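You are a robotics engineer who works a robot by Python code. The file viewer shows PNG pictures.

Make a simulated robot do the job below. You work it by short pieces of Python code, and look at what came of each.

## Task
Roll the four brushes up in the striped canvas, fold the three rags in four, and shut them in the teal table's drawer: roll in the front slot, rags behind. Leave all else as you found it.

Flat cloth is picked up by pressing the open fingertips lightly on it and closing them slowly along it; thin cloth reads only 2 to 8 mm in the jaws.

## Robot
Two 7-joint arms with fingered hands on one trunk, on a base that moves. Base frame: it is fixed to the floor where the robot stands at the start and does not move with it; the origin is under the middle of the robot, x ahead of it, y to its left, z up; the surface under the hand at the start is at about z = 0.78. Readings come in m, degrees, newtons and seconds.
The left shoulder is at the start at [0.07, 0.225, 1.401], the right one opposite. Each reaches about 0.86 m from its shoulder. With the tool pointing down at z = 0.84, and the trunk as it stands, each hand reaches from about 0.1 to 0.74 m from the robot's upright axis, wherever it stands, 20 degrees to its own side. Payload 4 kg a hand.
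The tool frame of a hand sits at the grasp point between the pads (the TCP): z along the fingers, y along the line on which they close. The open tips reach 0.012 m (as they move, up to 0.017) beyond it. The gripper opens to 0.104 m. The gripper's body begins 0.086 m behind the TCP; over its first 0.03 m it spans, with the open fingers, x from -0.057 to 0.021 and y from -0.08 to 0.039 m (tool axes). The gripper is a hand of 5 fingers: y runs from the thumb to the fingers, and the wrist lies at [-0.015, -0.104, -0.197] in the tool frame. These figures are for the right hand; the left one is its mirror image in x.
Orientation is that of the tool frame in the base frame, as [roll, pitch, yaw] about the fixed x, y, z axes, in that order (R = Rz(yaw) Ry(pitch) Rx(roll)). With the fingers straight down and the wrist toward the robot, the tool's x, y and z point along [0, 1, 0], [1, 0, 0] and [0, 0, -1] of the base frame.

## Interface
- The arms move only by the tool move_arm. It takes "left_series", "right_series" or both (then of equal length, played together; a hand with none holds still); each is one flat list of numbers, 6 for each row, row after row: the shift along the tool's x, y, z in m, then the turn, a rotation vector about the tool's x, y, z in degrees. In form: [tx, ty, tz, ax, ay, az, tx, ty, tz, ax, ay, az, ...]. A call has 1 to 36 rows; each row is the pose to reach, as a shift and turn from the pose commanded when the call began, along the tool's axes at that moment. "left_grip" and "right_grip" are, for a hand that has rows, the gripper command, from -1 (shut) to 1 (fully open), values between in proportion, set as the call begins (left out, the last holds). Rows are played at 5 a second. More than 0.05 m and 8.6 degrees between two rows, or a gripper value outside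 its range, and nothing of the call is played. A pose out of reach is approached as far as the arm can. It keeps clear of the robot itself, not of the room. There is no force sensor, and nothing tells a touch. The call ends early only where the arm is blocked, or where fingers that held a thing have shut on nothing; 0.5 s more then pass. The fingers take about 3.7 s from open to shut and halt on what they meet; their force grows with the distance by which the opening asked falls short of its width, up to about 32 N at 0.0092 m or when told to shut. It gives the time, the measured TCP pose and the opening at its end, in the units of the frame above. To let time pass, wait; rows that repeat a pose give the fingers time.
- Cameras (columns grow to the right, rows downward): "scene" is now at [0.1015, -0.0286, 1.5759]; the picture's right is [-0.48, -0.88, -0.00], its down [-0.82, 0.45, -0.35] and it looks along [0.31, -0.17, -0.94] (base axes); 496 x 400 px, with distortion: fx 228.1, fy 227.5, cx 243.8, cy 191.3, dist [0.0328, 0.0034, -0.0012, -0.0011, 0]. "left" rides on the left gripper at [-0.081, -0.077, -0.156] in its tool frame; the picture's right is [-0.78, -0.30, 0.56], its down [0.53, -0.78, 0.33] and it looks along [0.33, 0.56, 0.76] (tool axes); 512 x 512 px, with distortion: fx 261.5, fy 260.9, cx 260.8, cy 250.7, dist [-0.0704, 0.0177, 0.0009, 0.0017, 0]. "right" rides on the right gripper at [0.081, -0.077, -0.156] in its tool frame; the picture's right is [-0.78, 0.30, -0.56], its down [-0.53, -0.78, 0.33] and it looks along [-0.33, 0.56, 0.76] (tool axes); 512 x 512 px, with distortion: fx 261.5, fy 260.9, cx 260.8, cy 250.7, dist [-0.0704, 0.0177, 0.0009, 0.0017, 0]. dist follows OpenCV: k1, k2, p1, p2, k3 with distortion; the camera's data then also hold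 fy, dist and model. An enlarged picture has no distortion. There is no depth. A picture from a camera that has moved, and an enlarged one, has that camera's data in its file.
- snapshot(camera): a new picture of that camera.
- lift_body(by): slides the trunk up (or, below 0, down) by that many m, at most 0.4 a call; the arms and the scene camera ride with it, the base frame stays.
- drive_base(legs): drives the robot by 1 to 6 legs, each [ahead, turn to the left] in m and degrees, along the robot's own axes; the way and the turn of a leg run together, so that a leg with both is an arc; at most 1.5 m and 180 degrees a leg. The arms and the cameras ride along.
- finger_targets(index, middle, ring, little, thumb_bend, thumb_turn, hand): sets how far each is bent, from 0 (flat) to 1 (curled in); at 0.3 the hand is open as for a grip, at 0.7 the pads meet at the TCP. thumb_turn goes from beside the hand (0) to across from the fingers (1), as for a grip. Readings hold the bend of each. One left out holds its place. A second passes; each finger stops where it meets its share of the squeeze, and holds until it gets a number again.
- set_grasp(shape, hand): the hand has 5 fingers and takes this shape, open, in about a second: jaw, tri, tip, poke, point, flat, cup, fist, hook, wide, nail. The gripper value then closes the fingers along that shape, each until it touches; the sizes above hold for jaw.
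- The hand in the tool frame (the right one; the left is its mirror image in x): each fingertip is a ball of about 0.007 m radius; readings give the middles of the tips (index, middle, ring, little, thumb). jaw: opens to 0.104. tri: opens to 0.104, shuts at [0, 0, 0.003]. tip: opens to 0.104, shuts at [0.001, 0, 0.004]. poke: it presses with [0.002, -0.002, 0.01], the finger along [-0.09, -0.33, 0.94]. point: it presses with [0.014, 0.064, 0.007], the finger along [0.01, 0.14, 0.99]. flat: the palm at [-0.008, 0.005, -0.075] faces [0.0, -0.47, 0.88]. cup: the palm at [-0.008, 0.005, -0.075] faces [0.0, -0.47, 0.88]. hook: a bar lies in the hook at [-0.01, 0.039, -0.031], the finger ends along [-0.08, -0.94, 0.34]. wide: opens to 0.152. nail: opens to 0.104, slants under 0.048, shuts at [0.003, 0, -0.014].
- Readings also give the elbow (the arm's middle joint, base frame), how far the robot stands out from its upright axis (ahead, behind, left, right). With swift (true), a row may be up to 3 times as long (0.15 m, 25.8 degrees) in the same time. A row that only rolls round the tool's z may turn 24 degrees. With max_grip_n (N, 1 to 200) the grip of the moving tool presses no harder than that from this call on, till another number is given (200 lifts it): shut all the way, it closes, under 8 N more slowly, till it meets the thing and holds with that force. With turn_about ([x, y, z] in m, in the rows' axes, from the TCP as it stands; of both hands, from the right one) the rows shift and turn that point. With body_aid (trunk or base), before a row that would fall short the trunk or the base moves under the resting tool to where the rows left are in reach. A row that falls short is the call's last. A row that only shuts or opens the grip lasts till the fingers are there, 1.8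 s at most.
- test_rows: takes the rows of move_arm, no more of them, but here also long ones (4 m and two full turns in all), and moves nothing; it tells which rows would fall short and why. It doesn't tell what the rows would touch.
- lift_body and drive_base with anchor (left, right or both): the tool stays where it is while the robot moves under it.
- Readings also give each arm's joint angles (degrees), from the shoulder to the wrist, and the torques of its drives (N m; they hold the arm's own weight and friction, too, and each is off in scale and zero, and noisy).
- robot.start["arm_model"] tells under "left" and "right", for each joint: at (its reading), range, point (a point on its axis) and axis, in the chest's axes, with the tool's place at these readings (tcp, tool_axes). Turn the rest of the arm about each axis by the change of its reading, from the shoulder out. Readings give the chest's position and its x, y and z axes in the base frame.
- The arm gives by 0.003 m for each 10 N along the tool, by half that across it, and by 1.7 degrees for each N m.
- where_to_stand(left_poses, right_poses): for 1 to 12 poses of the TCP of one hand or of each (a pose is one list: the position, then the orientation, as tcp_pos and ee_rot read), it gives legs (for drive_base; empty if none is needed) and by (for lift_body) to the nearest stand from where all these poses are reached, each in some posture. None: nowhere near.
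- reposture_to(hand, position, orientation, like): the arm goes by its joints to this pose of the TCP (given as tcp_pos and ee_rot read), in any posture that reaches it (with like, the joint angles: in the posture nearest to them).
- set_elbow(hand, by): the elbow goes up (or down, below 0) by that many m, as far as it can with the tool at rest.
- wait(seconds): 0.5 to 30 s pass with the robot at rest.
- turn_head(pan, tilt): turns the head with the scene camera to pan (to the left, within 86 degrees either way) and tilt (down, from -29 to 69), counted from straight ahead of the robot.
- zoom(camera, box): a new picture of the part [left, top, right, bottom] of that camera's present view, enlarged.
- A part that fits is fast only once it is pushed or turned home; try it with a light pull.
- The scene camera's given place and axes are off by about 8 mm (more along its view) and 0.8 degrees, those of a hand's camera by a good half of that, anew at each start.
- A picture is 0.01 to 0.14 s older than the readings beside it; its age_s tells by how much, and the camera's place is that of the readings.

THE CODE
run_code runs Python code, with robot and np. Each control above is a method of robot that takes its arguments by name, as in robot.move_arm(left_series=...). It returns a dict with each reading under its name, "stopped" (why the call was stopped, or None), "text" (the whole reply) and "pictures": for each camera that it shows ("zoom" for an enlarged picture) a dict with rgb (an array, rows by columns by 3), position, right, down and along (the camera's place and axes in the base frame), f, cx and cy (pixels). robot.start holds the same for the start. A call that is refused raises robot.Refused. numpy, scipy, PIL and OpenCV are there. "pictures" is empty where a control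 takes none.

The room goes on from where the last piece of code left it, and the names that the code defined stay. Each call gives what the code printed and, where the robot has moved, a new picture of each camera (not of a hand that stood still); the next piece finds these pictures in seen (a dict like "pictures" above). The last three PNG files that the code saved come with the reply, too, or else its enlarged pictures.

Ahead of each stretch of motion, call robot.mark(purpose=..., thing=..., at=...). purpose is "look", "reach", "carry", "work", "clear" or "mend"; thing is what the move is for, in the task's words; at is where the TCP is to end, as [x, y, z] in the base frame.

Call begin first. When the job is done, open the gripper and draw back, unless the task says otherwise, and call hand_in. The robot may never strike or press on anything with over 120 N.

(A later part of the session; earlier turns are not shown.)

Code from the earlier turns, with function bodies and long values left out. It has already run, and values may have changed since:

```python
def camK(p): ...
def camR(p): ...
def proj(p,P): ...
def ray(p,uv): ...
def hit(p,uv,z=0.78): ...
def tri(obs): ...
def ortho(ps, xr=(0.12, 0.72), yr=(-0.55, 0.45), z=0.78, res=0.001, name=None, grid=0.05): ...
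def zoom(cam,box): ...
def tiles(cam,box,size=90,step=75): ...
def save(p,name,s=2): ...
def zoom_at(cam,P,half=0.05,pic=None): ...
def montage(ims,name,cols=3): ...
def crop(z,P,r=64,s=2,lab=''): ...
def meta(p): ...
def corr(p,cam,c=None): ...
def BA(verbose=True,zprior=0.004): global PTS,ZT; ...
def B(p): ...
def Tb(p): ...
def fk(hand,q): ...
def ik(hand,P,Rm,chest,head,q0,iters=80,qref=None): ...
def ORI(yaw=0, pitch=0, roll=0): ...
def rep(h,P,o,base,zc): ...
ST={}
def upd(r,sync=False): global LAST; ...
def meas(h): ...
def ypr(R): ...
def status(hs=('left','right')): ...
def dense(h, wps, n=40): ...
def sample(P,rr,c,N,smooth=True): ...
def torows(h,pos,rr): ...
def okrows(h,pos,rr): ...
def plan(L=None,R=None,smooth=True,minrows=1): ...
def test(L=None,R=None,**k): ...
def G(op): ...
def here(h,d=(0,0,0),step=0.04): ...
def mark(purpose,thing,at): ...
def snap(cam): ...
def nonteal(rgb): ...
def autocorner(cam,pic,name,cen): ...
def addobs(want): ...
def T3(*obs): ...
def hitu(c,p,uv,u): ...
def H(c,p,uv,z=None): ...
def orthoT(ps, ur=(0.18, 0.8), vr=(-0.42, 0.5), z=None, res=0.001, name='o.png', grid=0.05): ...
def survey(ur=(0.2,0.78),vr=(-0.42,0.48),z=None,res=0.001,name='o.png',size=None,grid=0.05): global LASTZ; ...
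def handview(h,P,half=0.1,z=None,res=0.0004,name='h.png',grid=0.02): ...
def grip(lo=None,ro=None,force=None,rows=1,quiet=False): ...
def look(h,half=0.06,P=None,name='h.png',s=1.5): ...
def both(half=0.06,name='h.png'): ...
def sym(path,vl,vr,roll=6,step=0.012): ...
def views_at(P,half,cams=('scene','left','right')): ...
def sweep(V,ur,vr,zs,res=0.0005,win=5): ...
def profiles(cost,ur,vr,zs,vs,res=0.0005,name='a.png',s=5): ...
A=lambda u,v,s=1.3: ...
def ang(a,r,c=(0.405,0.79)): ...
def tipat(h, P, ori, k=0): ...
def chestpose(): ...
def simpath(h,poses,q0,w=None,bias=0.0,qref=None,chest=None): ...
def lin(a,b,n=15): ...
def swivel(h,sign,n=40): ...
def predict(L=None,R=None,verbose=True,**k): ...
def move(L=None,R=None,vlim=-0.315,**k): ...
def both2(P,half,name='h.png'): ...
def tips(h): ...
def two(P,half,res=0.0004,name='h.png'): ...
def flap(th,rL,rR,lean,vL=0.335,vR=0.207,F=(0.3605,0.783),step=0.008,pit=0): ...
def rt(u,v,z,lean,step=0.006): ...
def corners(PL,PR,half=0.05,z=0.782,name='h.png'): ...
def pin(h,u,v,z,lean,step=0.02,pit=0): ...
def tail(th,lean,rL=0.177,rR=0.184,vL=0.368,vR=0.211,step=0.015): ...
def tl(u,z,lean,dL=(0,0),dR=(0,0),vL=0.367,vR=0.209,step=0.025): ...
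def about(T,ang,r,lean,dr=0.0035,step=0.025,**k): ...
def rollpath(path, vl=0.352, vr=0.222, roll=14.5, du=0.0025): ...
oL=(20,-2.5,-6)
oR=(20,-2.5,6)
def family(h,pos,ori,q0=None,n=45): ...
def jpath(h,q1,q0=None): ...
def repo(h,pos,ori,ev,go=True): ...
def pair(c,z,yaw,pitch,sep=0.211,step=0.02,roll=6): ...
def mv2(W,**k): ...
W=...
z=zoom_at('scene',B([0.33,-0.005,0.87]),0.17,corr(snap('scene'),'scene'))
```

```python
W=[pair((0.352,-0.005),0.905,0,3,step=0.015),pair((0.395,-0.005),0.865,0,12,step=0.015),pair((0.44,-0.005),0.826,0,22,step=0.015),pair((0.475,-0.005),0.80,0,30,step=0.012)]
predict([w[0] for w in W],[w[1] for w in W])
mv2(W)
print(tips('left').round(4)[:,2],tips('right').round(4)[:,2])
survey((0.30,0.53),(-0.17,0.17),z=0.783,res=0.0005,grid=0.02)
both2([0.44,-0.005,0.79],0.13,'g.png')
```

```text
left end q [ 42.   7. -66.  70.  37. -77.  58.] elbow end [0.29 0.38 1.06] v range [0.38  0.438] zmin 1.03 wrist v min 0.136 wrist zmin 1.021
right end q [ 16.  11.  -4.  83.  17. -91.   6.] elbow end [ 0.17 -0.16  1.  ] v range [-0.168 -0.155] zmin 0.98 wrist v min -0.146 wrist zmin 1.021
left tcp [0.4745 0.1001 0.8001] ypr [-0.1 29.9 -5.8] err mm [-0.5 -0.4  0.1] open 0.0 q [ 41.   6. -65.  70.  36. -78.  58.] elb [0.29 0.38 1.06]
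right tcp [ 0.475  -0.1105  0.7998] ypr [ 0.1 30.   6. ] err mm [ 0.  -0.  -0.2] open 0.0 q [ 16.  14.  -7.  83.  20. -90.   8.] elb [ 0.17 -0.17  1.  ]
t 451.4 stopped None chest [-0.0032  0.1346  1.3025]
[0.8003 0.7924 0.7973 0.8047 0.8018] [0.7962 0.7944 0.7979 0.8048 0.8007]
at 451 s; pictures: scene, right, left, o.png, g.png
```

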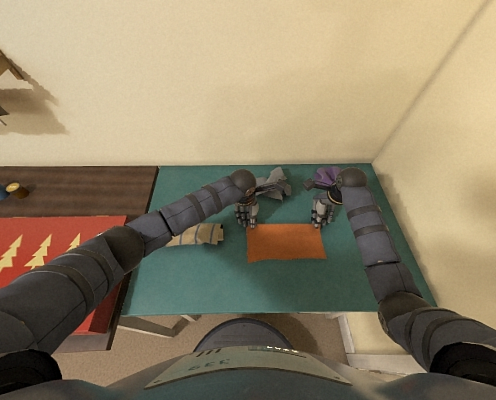

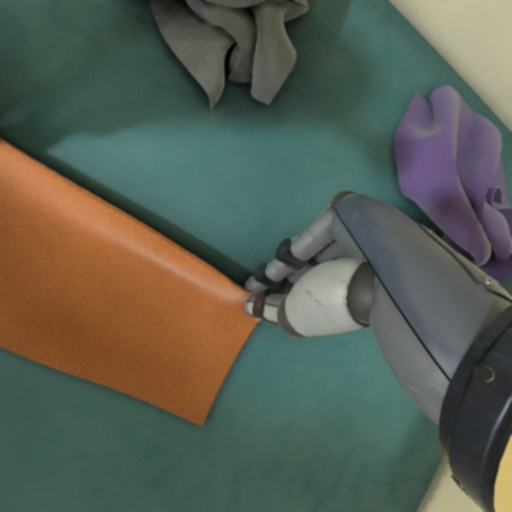

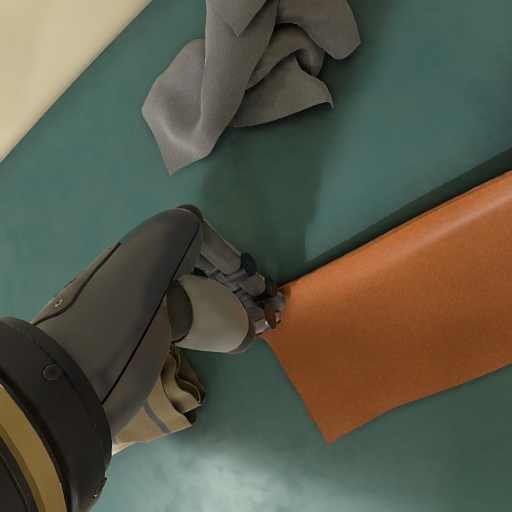

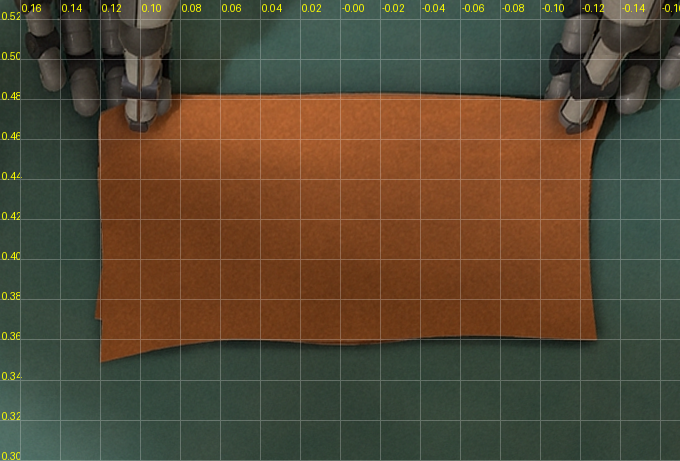

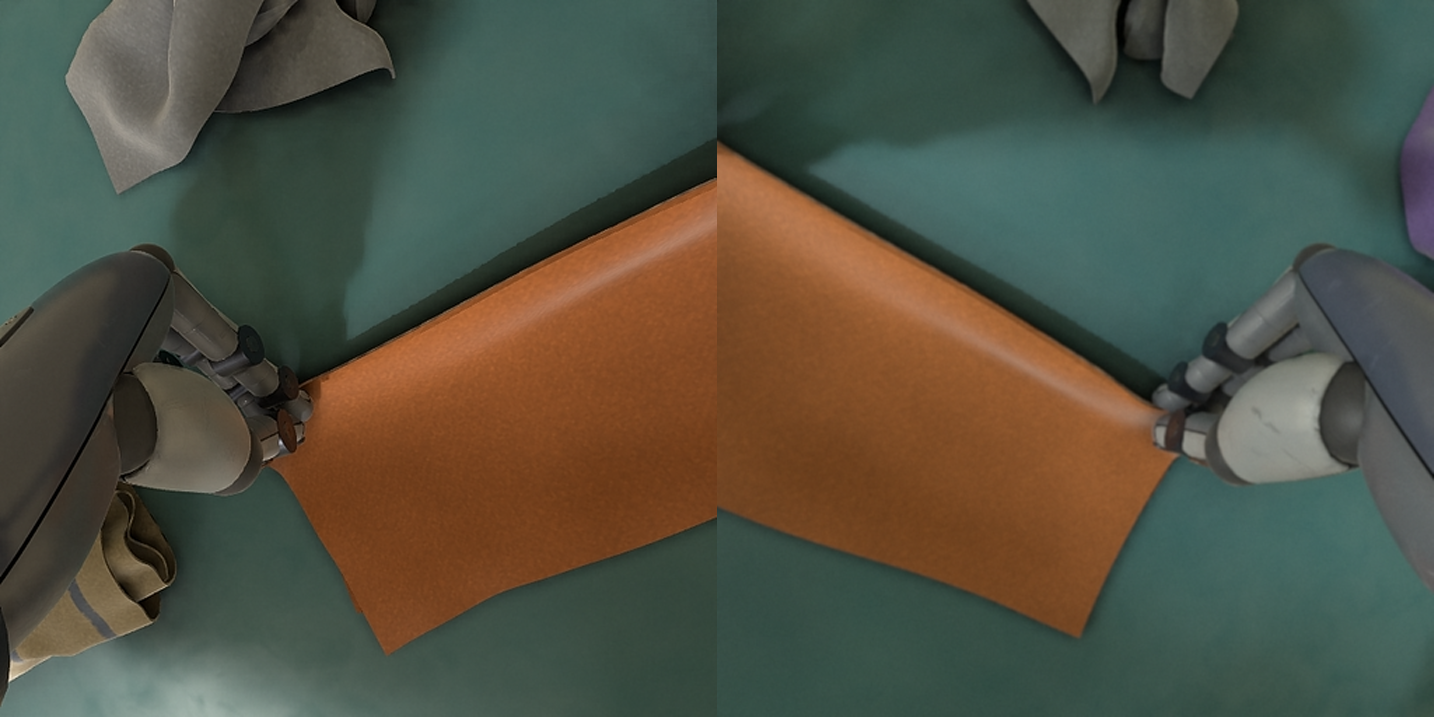

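```python
mark('clear','orange rag',[0.50,0.10,0.83])
mv2([pair((0.486,-0.005),0.806,0,28,step=0.003)],lo=0.026,ro=0.026,minrows=4,quiet=True)
a=pair((0.50,-0.005),0.825,0,20,step=0.012)
L=[a[0],([0.47,0.06,0.85],(-45,5,0),0.03,8),([0.419,-0.003,0.812],(-90,-1.5,0),0.02,8)]
R=[a[1],([0.49,-0.19,0.86],(5,8,2),0.03,8),([0.48,-0.23,0.875],(5,0,0),0.02,8)]
predict(L,R)
mark('reach','orange rag',[0.419,-0.003,0.792])
move(L,R,lo=0.04,ro=0.034)
print(tips('left').round(4))
two([0.42,-0.003,0.783],0.15,res=0.0005)
```

```text
left end q [ 50.   8. -89.  74.  71. -41. -29.] elbow end [0.32 0.38 1.09] v range [0.381 0.42 ] zmin 1.063 wrist v min 0.107 wrist zmin 1.007
right end q [ -2.  26.   9. 105.  31. -69.  -6.] elbow end [ 0.07 -0.24  1.01] v range [-0.24  -0.168] zmin 0.996 wrist v min -0.254 wrist zmin 1.031
left tcp [ 0.4191 -0.0027  0.8118] ypr [-89.8  -1.5   0. ] err mm [ 0.1  0.3 -0.2] open 0.0378 q [ 50.   8. -89.  74.  71. -41. -29.] elb [0.32 0.38 1.09]
right tcp [ 0.4797 -0.2304  0.8749] ypr [4.9 0.2 0.3] err mm [-0.3 -0.4 -0.1] open 0.0313 q [ -2.  27.   9. 105.  32. -69.  -6.] elb [ 0.07 -0.24  1.01]
t 456.5 stopped None chest [-0.003   0.1344  1.3024]
[[ 0.4135 -0.0302  0.8079]
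 [ 0.4301 -0.03    0.8091]
 [ 0.4466 -0.0305  0.813 ]
 [ 0.4631 -0.0308  0.8246]
 [ 0.4206  0.0255  0.808 ]]
Traceback (most recent call last):
  File "code93", line 8, in two
    handview('left',P,half,res=res,name='a.png');handview('right',P,half,res=res,name='b.png')
                                                 ~~~~~~~~^^^^^^^^^^^^^^^^^^^^^^^^^^^^^^^^^^^^^
  File "code17", line 6, in handview
    p=snap(h);zz=zoom_at(h,B(P),half*1.2,corr(p,h))
                 ~~~~~~~^^^^^^^^^^^^^^^^^^^^^^^^^^^
  File "code4", line 7, in zoom_at
    return zoom(cam,[u0,v0,u0+2*r,v0+2*rv])
  File "code2", line 54, in zoom
    def zoom(cam,box): return robot.zoom(camera=cam,box=[int(b) for b in box])['pictures']['zoom']
                              ~~~~~~~~~~^^^^^^^^^^^^^^^^^^^^^^^^^^^^^^^^^^^^^^
Refused: -79 is not a number from 0 to 512
at 456 s; pictures: scene, right, left, a.png
```

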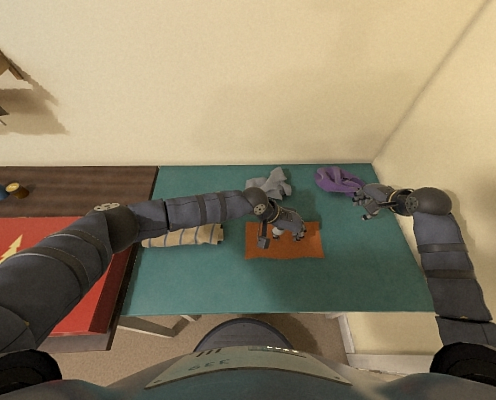

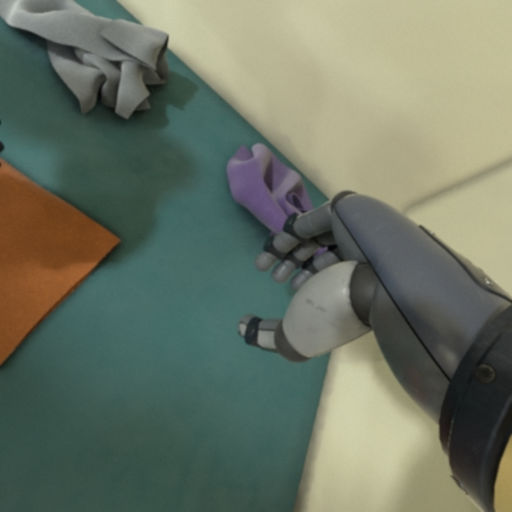

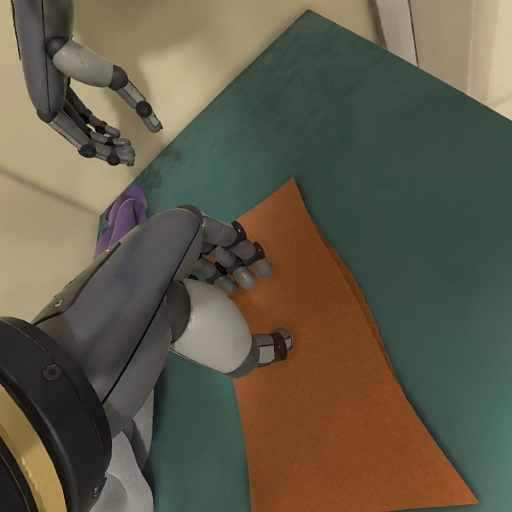

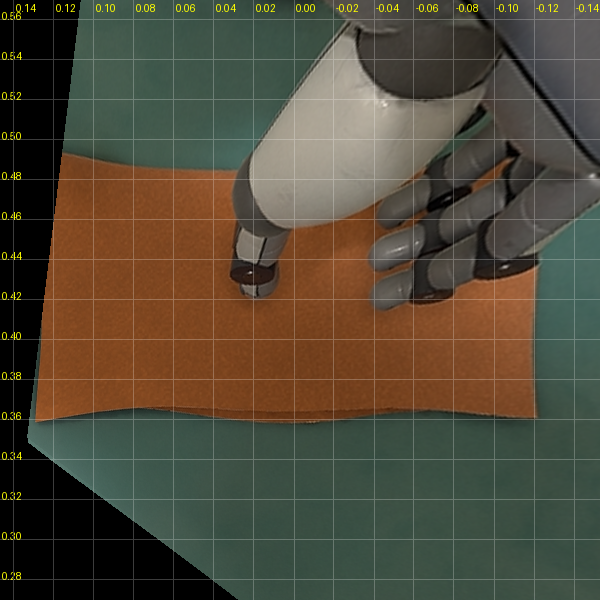

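```python
def zoom_at(cam,P,half,pic):
    W,Hh=(496,400) if cam=='scene' else (512,512)
    d=np.array(P)-np.array(pic['position']);c=proj(pic,[P])[0]
    r=min(max(half/np.linalg.norm(d)*pic['f'],20),W/2);rv=r*Hh/W
    u0=min(max(c[0]-r,0),W-2*r);v0=min(max(c[1]-rv,0),Hh-2*rv)
    return zoom(cam,[u0,v0,u0+2*r,v0+2*rv])
o=(-90,-0.5,1)
move(L=[([0.4205,0.004,0.7918],o,0.006)],quiet=True)
print(tips('left').round(4)[:,2])
mark('work','orange rag',[0.29,0.33,0.80])
grip(lo=0,force=12)
move(L=[([0.4205,0.004,0.825],o,0.006)])
look('left',0.12,name='g.png')
```

```text
[0.7889 0.7903 0.7945 0.8063 0.7895]
left open 0.0 err [-0.3 -1.   2.1] tips [[-6.6, 2.6, 4.1], [11.7, 3.0, 5.3], [28.4, -0.1, -0.2], [43.2, 1.2, -12.0], [0.8, -11.5, 3.8]] t 460.2
left tcp [0.4209 0.0036 0.8253] ypr [-89.8  -0.5   0.9] err mm [ 0.4 -0.4  0.3] open 0.0 q [ 52.   9. -88.  78.  68. -43. -26.] elb [0.33 0.39 1.1 ]
t 462.1 stopped None chest [-0.003   0.1342  1.3024]
at 462 s; pictures: scene, left, g.png
```

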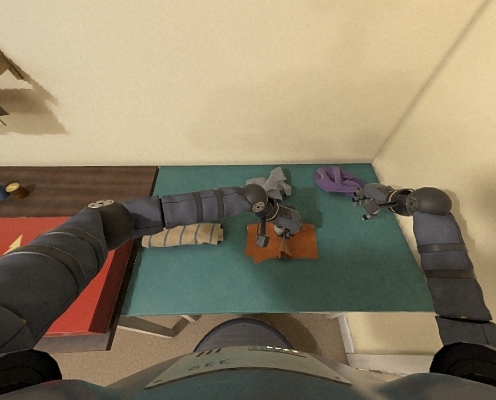

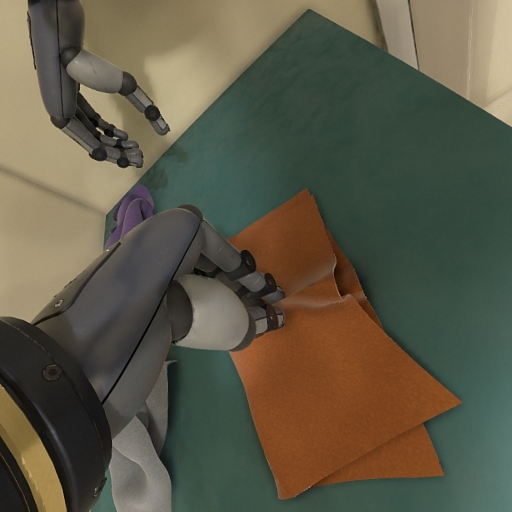

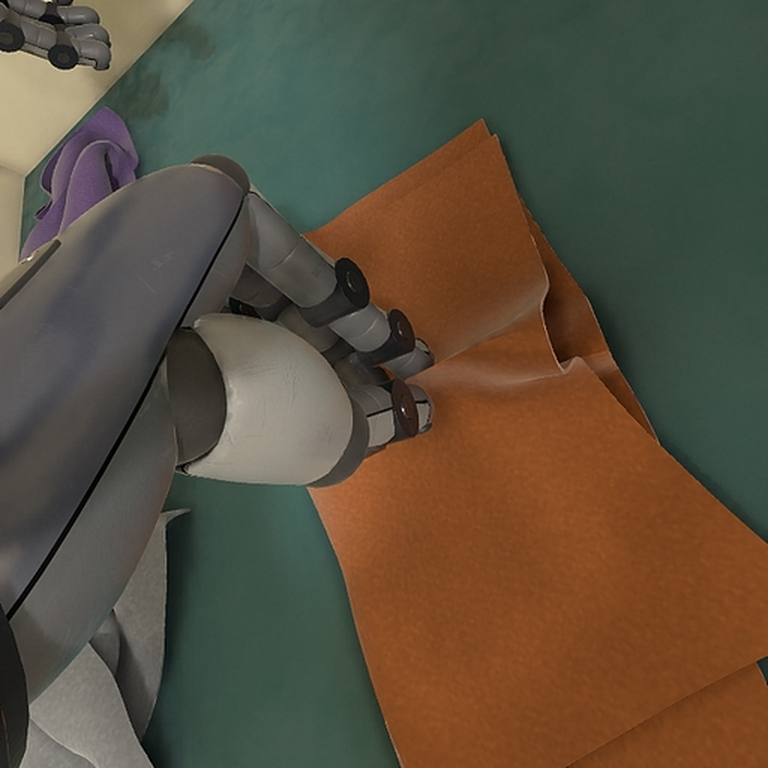

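```python
handview('left',[0.42,0.004,0.782],0.15,res=0.0004,name='h.png')
z=zoom_at('scene',B([0.42,0.0,0.79]),0.15,corr(snap('scene'),'scene'));save(z,'g.png',1.6)
survey((0.32,0.52),(-0.15,0.16),z=0.782,res=0.0004,grid=0.02)
```

```text
at 462 s; pictures: h.png, g.png, o.png
```

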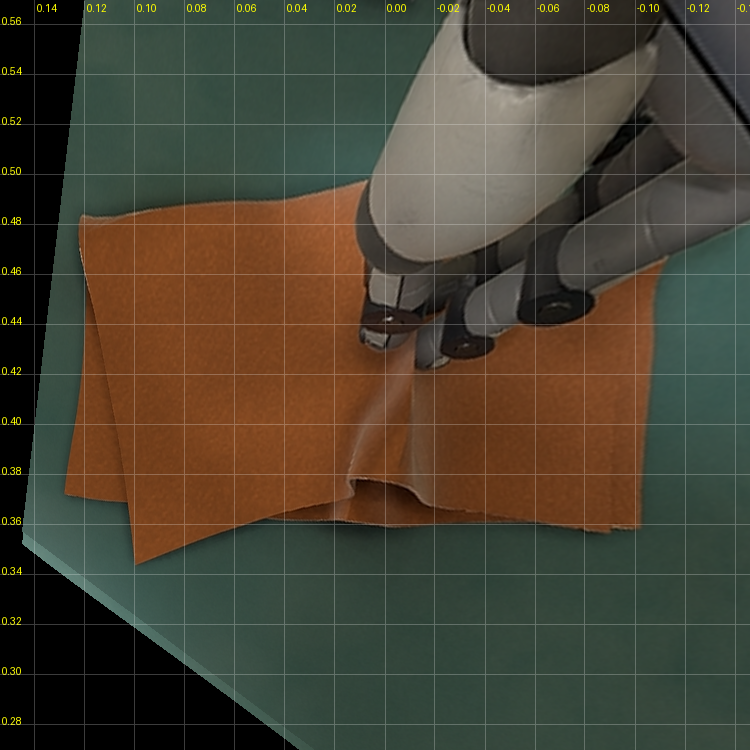

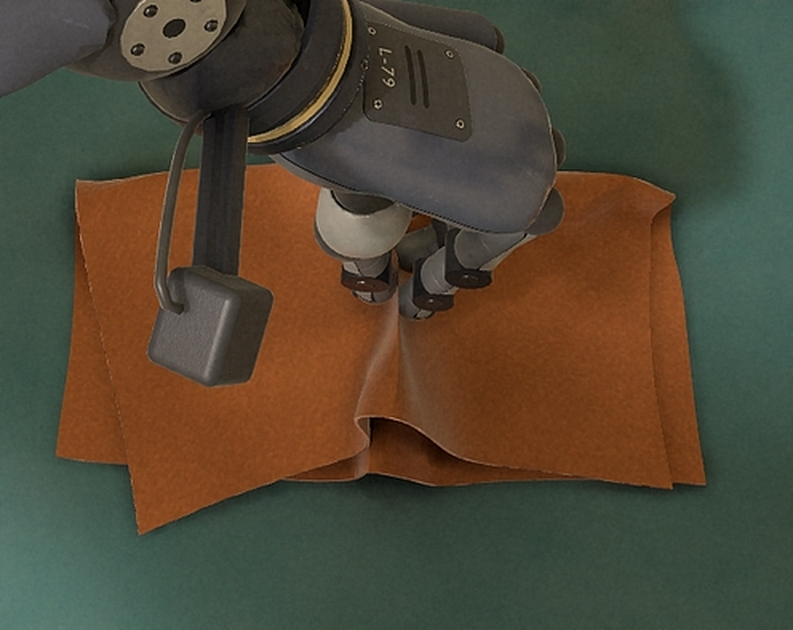

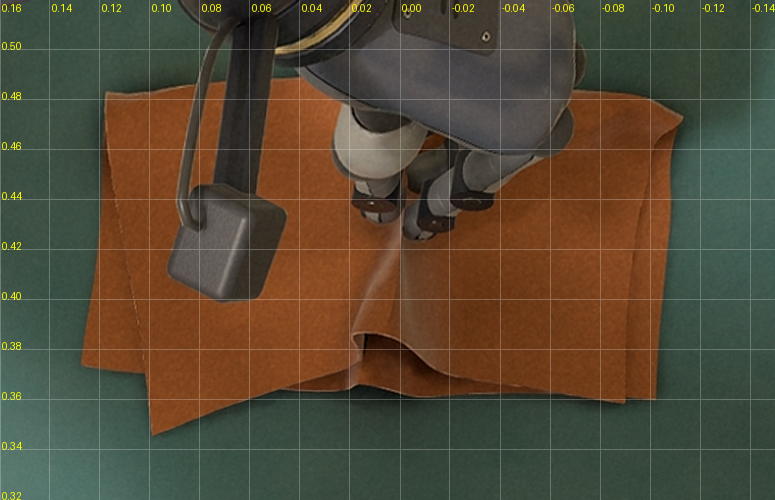

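```python
mark('mend','orange rag',[0.4205,0.004,0.792])
move(L=[([0.4205,0.004,0.7925],o,0.008)],quiet=True)
grip(lo=0.04)
move(L=[([0.4225,0.004,0.802],o,0.005)],lo=0.04,quiet=True)
grip(lo=0.076)
handview('left',[0.42,0.004,0.782],0.15,res=0.0004,name='h.png')
survey((0.32,0.52),(-0.15,0.16),z=0.782,res=0.0004,grid=0.02)
print(tips('left').round(4))
```

```text
left open 0.0375 err [-0.3  0.1  0.4] tips [[-6.0, 29.4, 2.6], [10.8, 25.7, 3.6], [27.6, 25.4, 0.0], [43.6, 27.6, -12.3], [-1.6, -18.1, 1.1]] t 465.3
left open 0.0763 err [-0.1  0.  -0.4] tips [[-6.7, 44.5, 4.4], [11.2, 44.6, 3.6], [28.0, 44.8, 0.2], [42.8, 46.7, -13.5], [0.4, -45.6, 3.3]] t 468.1
[[ 0.4159 -0.0405  0.7975]
 [ 0.4338 -0.0406  0.7986]
 [ 0.4505 -0.0407  0.8022]
 [ 0.4651 -0.0424  0.8162]
 [ 0.4227  0.0496  0.7979]]
at 468 s; pictures: scene, left, h.png, o.png
```

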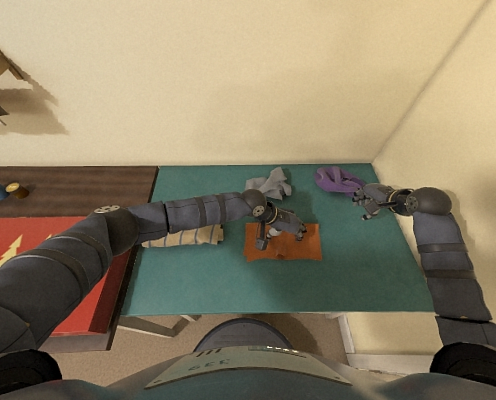

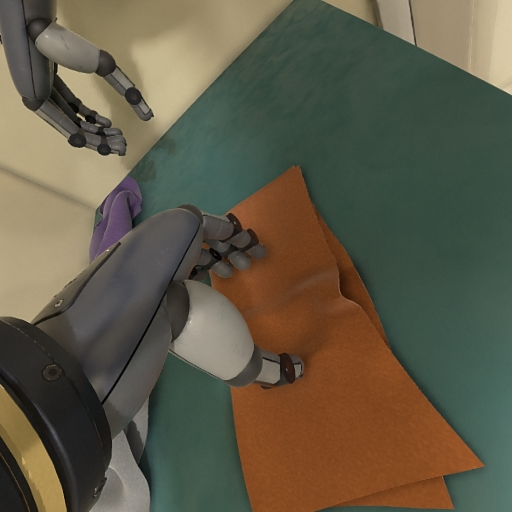

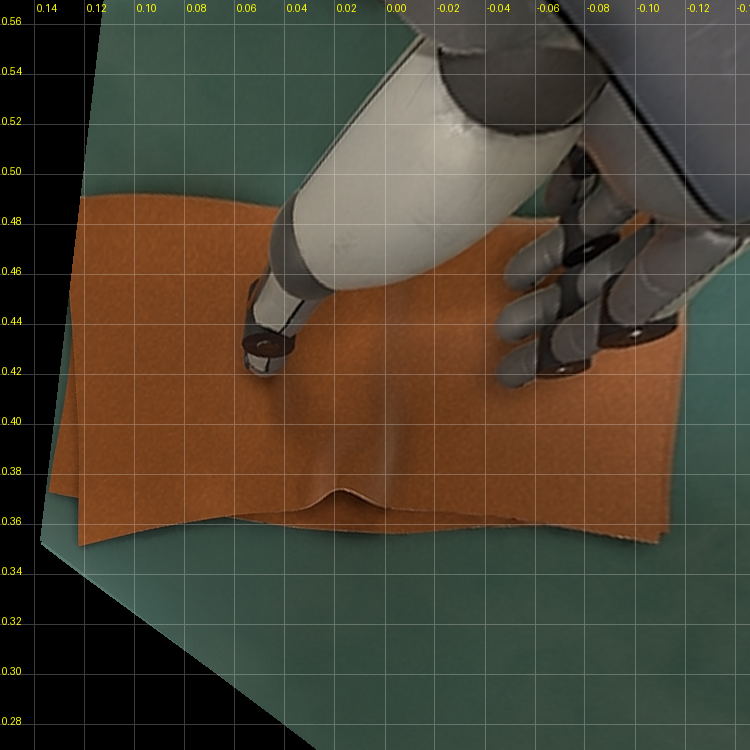

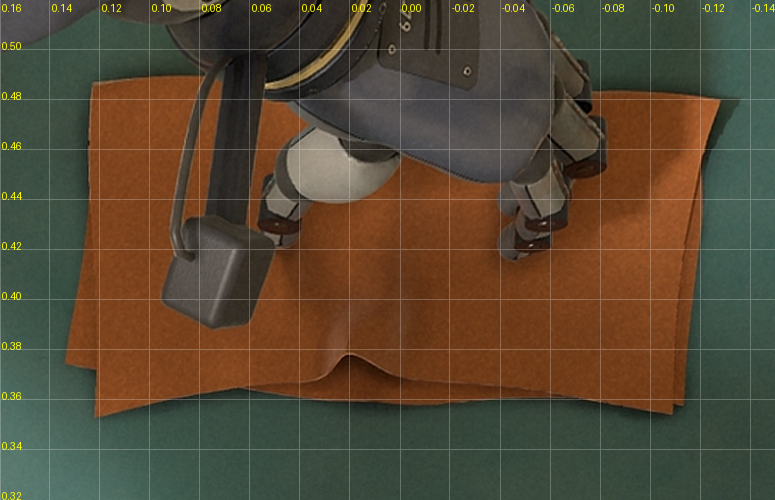

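```python
o=(-90,-0.5,0)
move(L=[([0.4225,0.004,0.791],o,0.005)],quiet=True)
print(tips('left').round(4)[:,2])
mark('work','orange rag',[0.29,0.33,0.80])
move(L=[([0.4225,0.041,0.7912],o,0.0027)],lo=0,force=12,minrows=14)
print(tips('left').round(4))
handview('left',[0.42,0.02,0.782],0.15,res=0.0004,name='h.png')
z=zoom_at('scene',B([0.42,0.03,0.79]),0.13,corr(snap('scene'),'scene'));save(z,'g.png',1.6)
```

```text
[0.7887 0.7895 0.7929 0.8068 0.789 ]
left tcp [0.4221 0.0389 0.7946] ypr [-89.9  -0.6   0. ] err mm [-0.4 -2.1  3.4] open 0.0 q [ 49.  13. -89.  76.  73. -40. -33.] elb [0.31 0.41 1.09]
t 472.7 stopped None chest [-0.0039  0.1343  1.3016]
[[0.416  0.0316 0.7891]
 [0.4338 0.0353 0.7896]
 [0.4496 0.0383 0.7942]
 [0.464  0.0369 0.8073]
 [0.4223 0.0507 0.7902]]
at 473 s; pictures: scene, left, h.png, g.png
```

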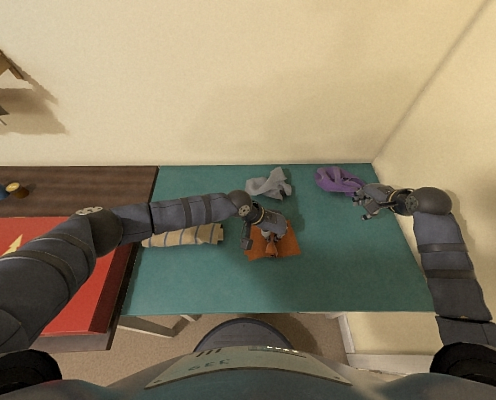

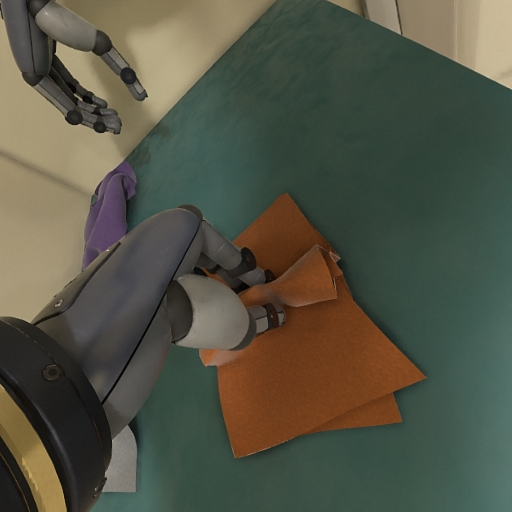

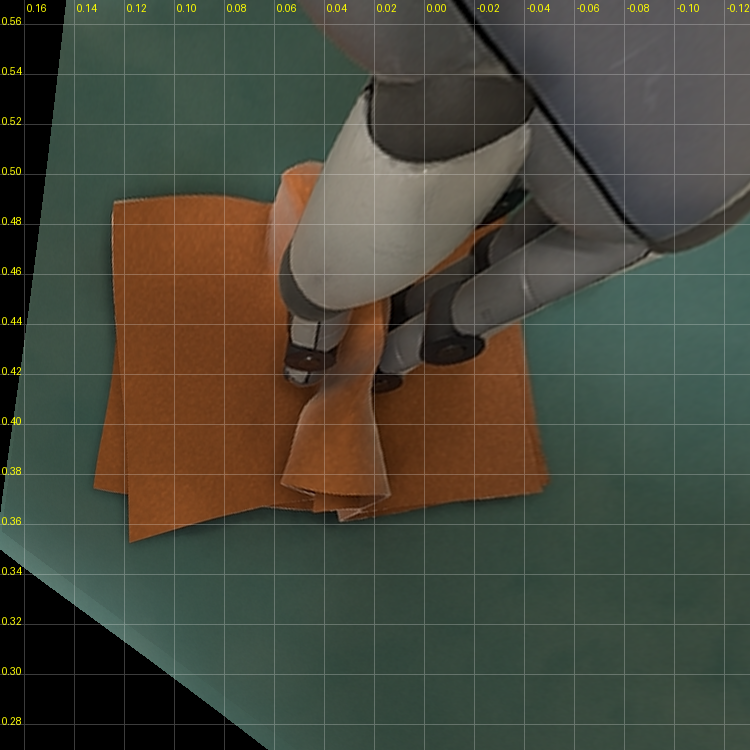

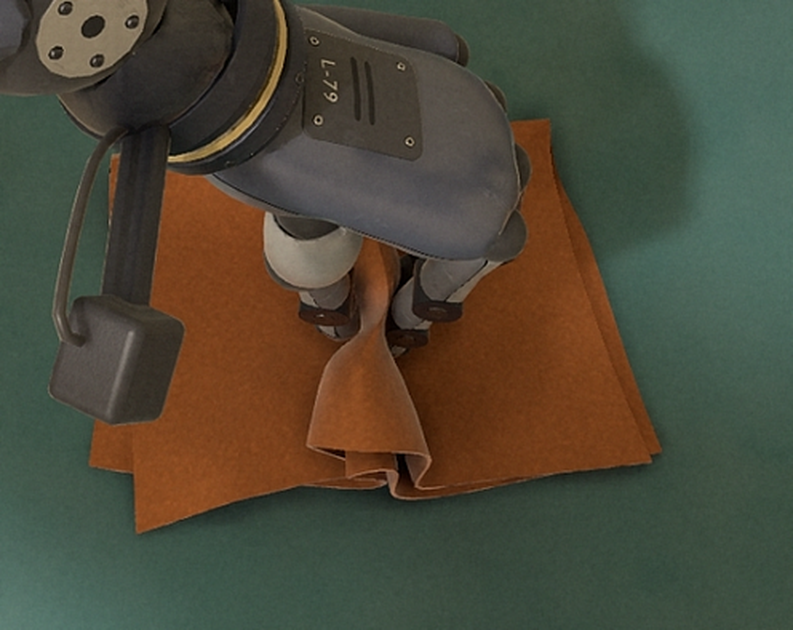

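```python
move(L=[([0.4225,0.041,0.82],o,0.006),([0.4225,0.041,0.895],o,0.015)])
z=zoom_at('scene',B([0.42,0.04,0.84]),0.13,corr(snap('scene'),'scene'));save(z,'g.png',1.6)
both2([0.42,0.04,0.85],0.11,'h.png')
```

```text
left tcp [0.4223 0.0411 0.8953] ypr [-89.8  -0.4  -0.1] err mm [-0.2  0.1  0.3] open 0.0 q [ 58.  18. -86.  92.  71. -49. -20.] elb [0.34 0.44 1.13]
t 475.9 stopped None chest [-0.003   0.1342  1.3017]
at 476 s; pictures: scene, left, g.png, h.png
```

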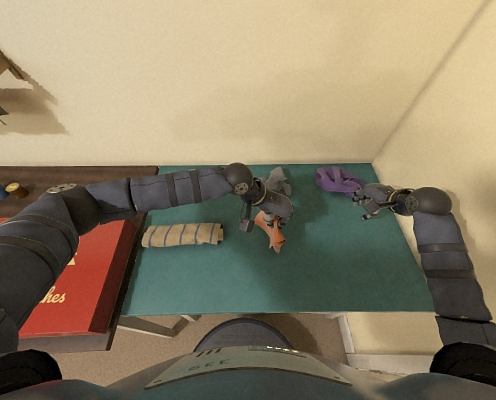

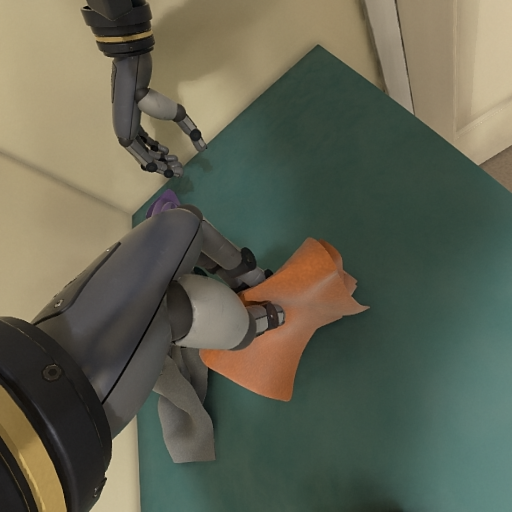

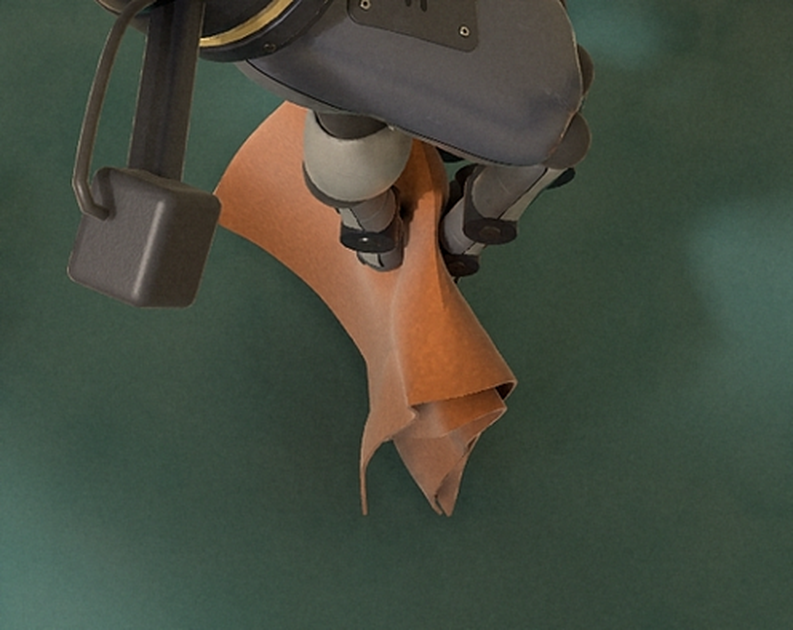

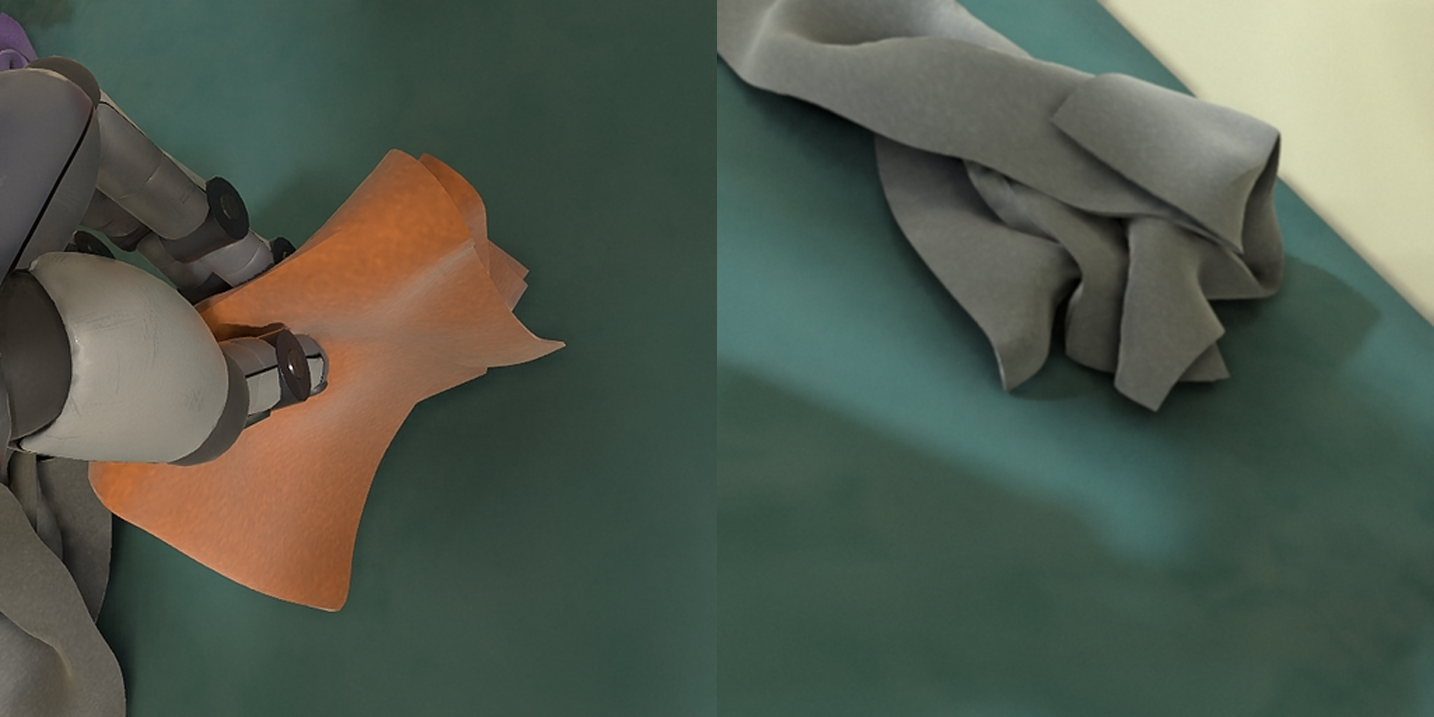

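```python
status()
```

```text
left tcp [0.4223 0.0411 0.8953] ypr [-89.8  -0.4  -0.1] err mm [-0.2  0.1  0.3] open 0.0 q [ 58.  18. -86.  92.  71. -49. -20.] elb [0.34 0.44 1.13]
right tcp [ 0.4798 -0.2303  0.8747] ypr [4.9 0.3 0.3] err mm [-0.2 -0.3 -0.3] open 0.0313 q [ -2.  27.   9. 105.  32. -69.  -6.] elb [ 0.07 -0.24  1.01]
t 475.9 stopped None chest [-0.003   0.1342  1.3017]
at 476 s; pictures: none, as the robot has not moved
```

```python
survey((0.15,0.78),(-0.42,0.52),res=0.001)
p=snap('scene');save(p,'s.png',2)
z=look('left',0.16,P=(0.42,0.04,0.85),name='h.png',s=1.5)
```

```text
at 476 s; pictures: o.png, s.png, h.png
```

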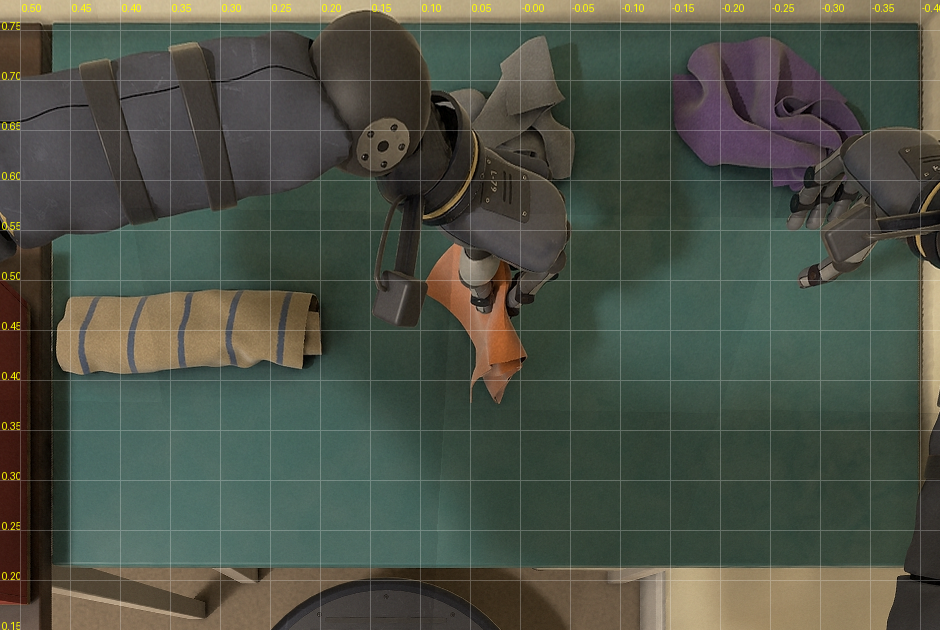

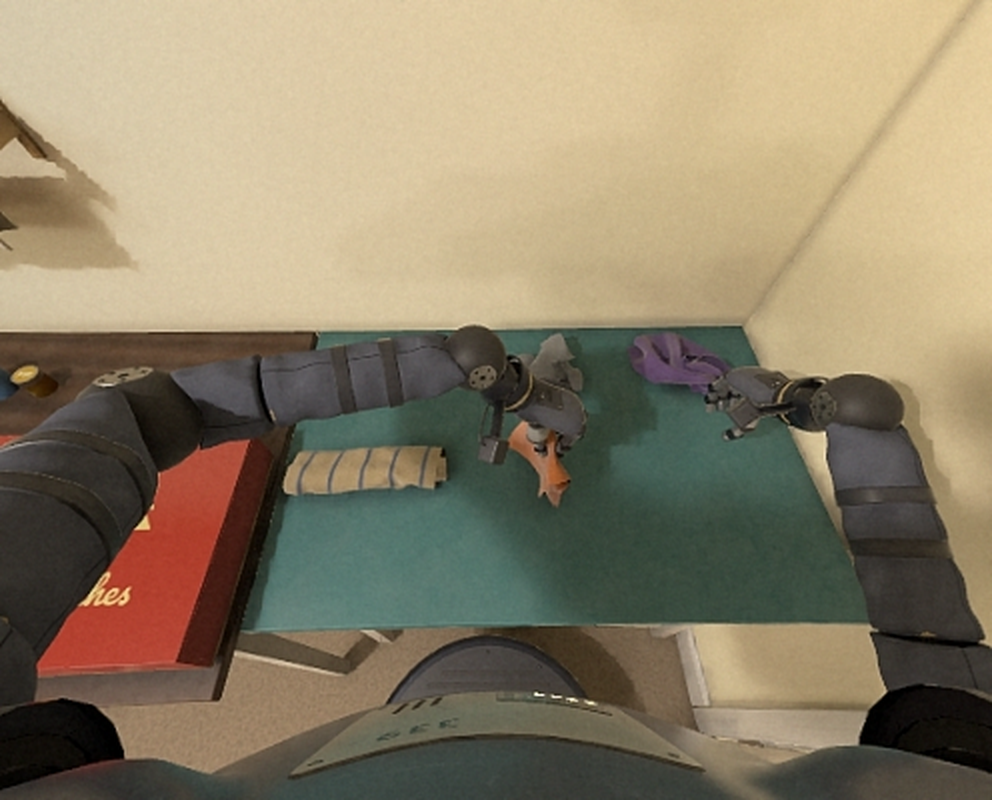

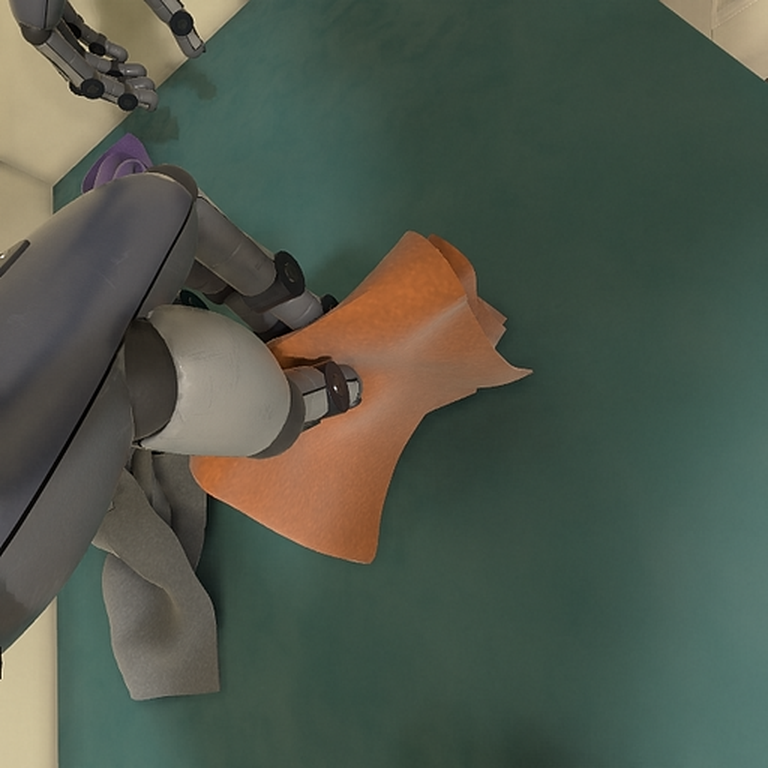

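```python
Lp=[([0.335,0.15,0.912],(-90,0,0),0.03),([0.297,0.30,0.912],(-90,0,0),0.03),([0.295,0.42,0.90],(-90,0,0),0.022),([0.295,0.452,0.882],(-90,2,0),0.012),
    ([0.295,0.43,0.858],(-90,10,0),0.014),([0.295,0.395,0.832],(-90,20,0),0.014),([0.295,0.362,0.812],(-90,29,0),0.014),([0.295,0.34,0.802],(-90,35,0),0.012)]
print(test(Lp,None))
predict(Lp,None,True)
```

```text
rows 30 every row is in reach
left fingertips at the last pose, as now bent (base frame): [[0.34, 0.286, 0.795], [0.358, 0.282, 0.794], [0.375, 0.281, 0.802], [0.387, 0.27, 0.81], [0.349, 0.296, 0.804]]
{'stopped': None, 'text': 'every row is in reach\nleft fingertips at the last pose, as now bent (base frame): [[0.34, 0.286, 0.795], [0.358, 0.282, 0.794], [0.375, 0.281, 0.802], [0.387, 0.27, 0.81], [0.349, 0.296, 0.804]]', 'every row is in reach': '', 'left fingertips at the last pose, as now bent (base frame)': [[0.34, 0.286, 0.795], [0.358, 0.282, 0.794], [0.375, 0.281, 0.802], [0.387, 0.27, 0.81], [0.349, 0.296, 0.804]], 'pictures': {}}
left end q [ 48.  48. -98. 116.  45. -68. -11.] elbow end [0.24 0.59 1.14] v range [0.45  0.687] zmin 1.131 wrist v min 0.156 wrist zmin 1.024
at 476 s; pictures: scene
```

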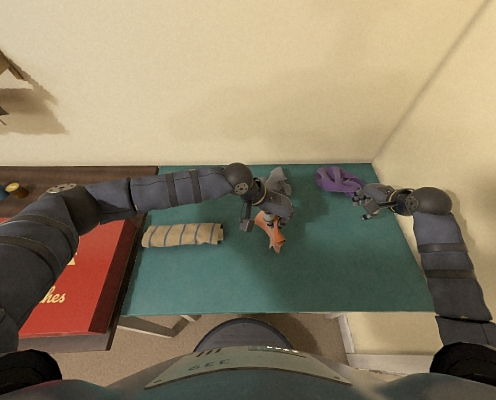

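```python
mark('work','fold the orange rag in four',(0.295,0.34,0.802))
move(L=Lp)
print(tips('left').round(4))
look('left',0.13,P=(0.295,0.37,0.79),name='h.png')
survey((0.18,0.52),(0.15,0.52),res=0.0005)
```

```text
left tcp [0.2946 0.3401 0.802 ] ypr [-89.9  35.1  -0.2] err mm [-0.4  0.1  0. ] open 0.0 q [ 47.  48. -97. 116.  45. -69. -12.] elb [0.24 0.59 1.14]
t 482.5 stopped None chest [-0.003   0.1342  1.3019]
[[0.2878 0.3394 0.7954]
 [0.3055 0.338  0.7945]
 [0.3221 0.3399 0.8012]
 [0.3366 0.3311 0.811 ]
 [0.2941 0.3507 0.8047]]
at 483 s; pictures: scene, left, h.png, o.png
```

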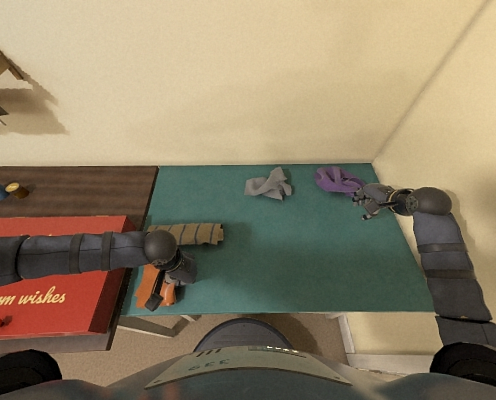

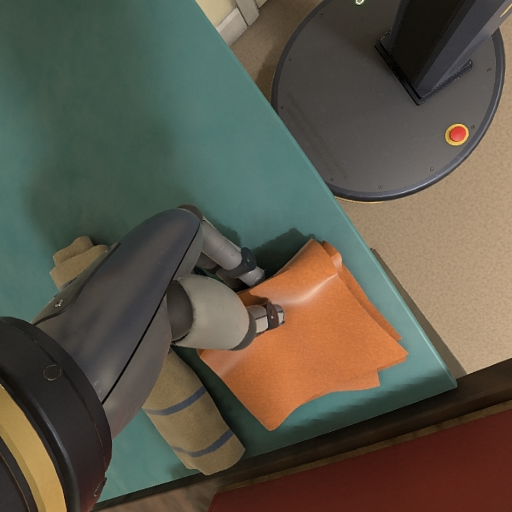

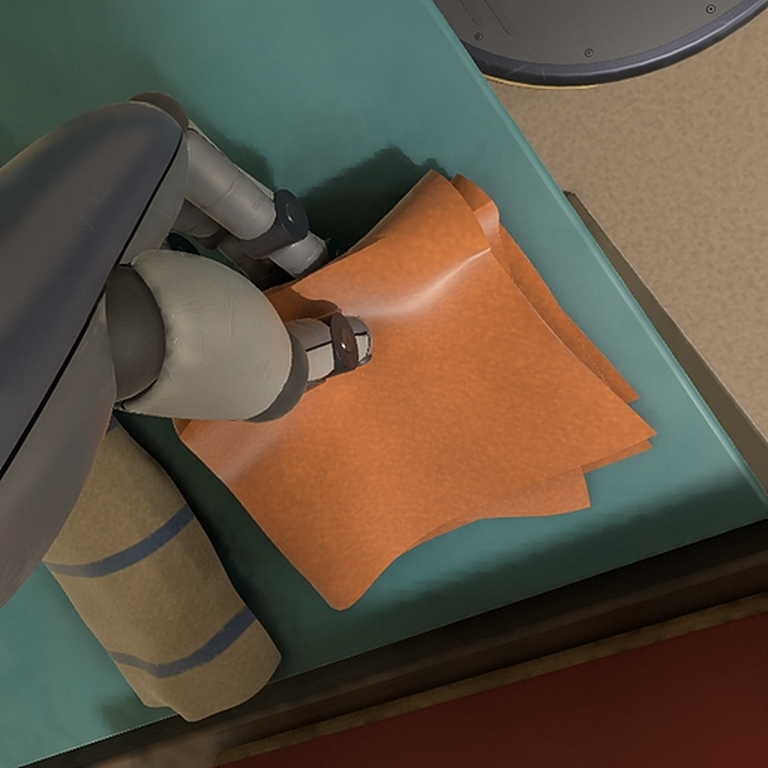

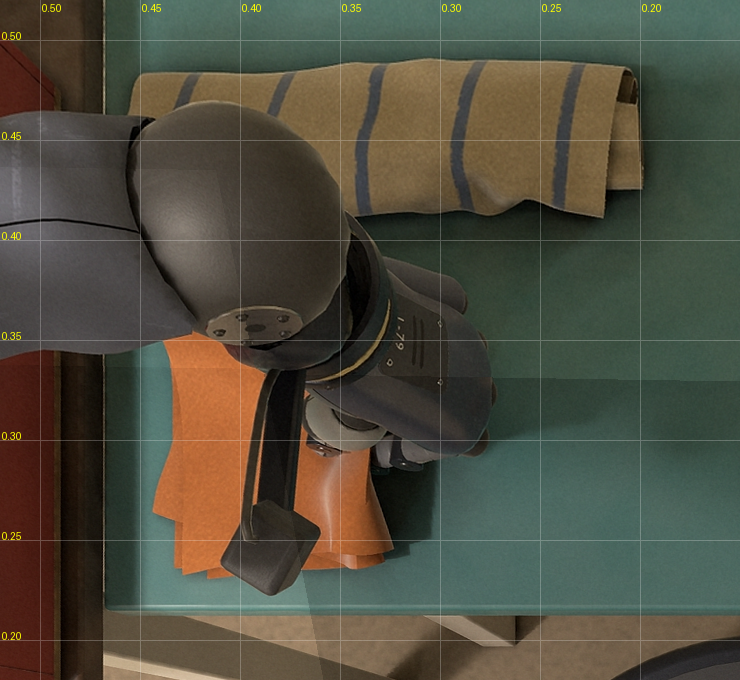

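```python
mark('clear','orange rag',(0.30,0.25,0.86))
move(L=[([0.295,0.335,0.805],(-90,35,0),0.003),([0.295,0.326,0.809],(-90,35,0),0.005),([0.295,0.30,0.812],(-90,35,0),0.010),([0.297,0.275,0.828],(-90,32,0),0.015),([0.305,0.25,0.865],(-90,24,0),0.02)],lo=0.03)
survey((0.18,0.52),(0.15,0.52),res=0.0005)
look('left',0.13,P=(0.295,0.36,0.79),name='h.png')
```

```text
left tcp [0.3048 0.25   0.865 ] ypr [-90.1  24.3  -0.2] err mm [-0.2  0.   0. ] open 0.0304 q [ 51.  42. -91. 122.  52. -70.  -8.] elb [0.27 0.57 1.14]
t 486.3 stopped None chest [-0.0031  0.1344  1.3019]
at 486 s; pictures: scene, left, o.png, h.png
```

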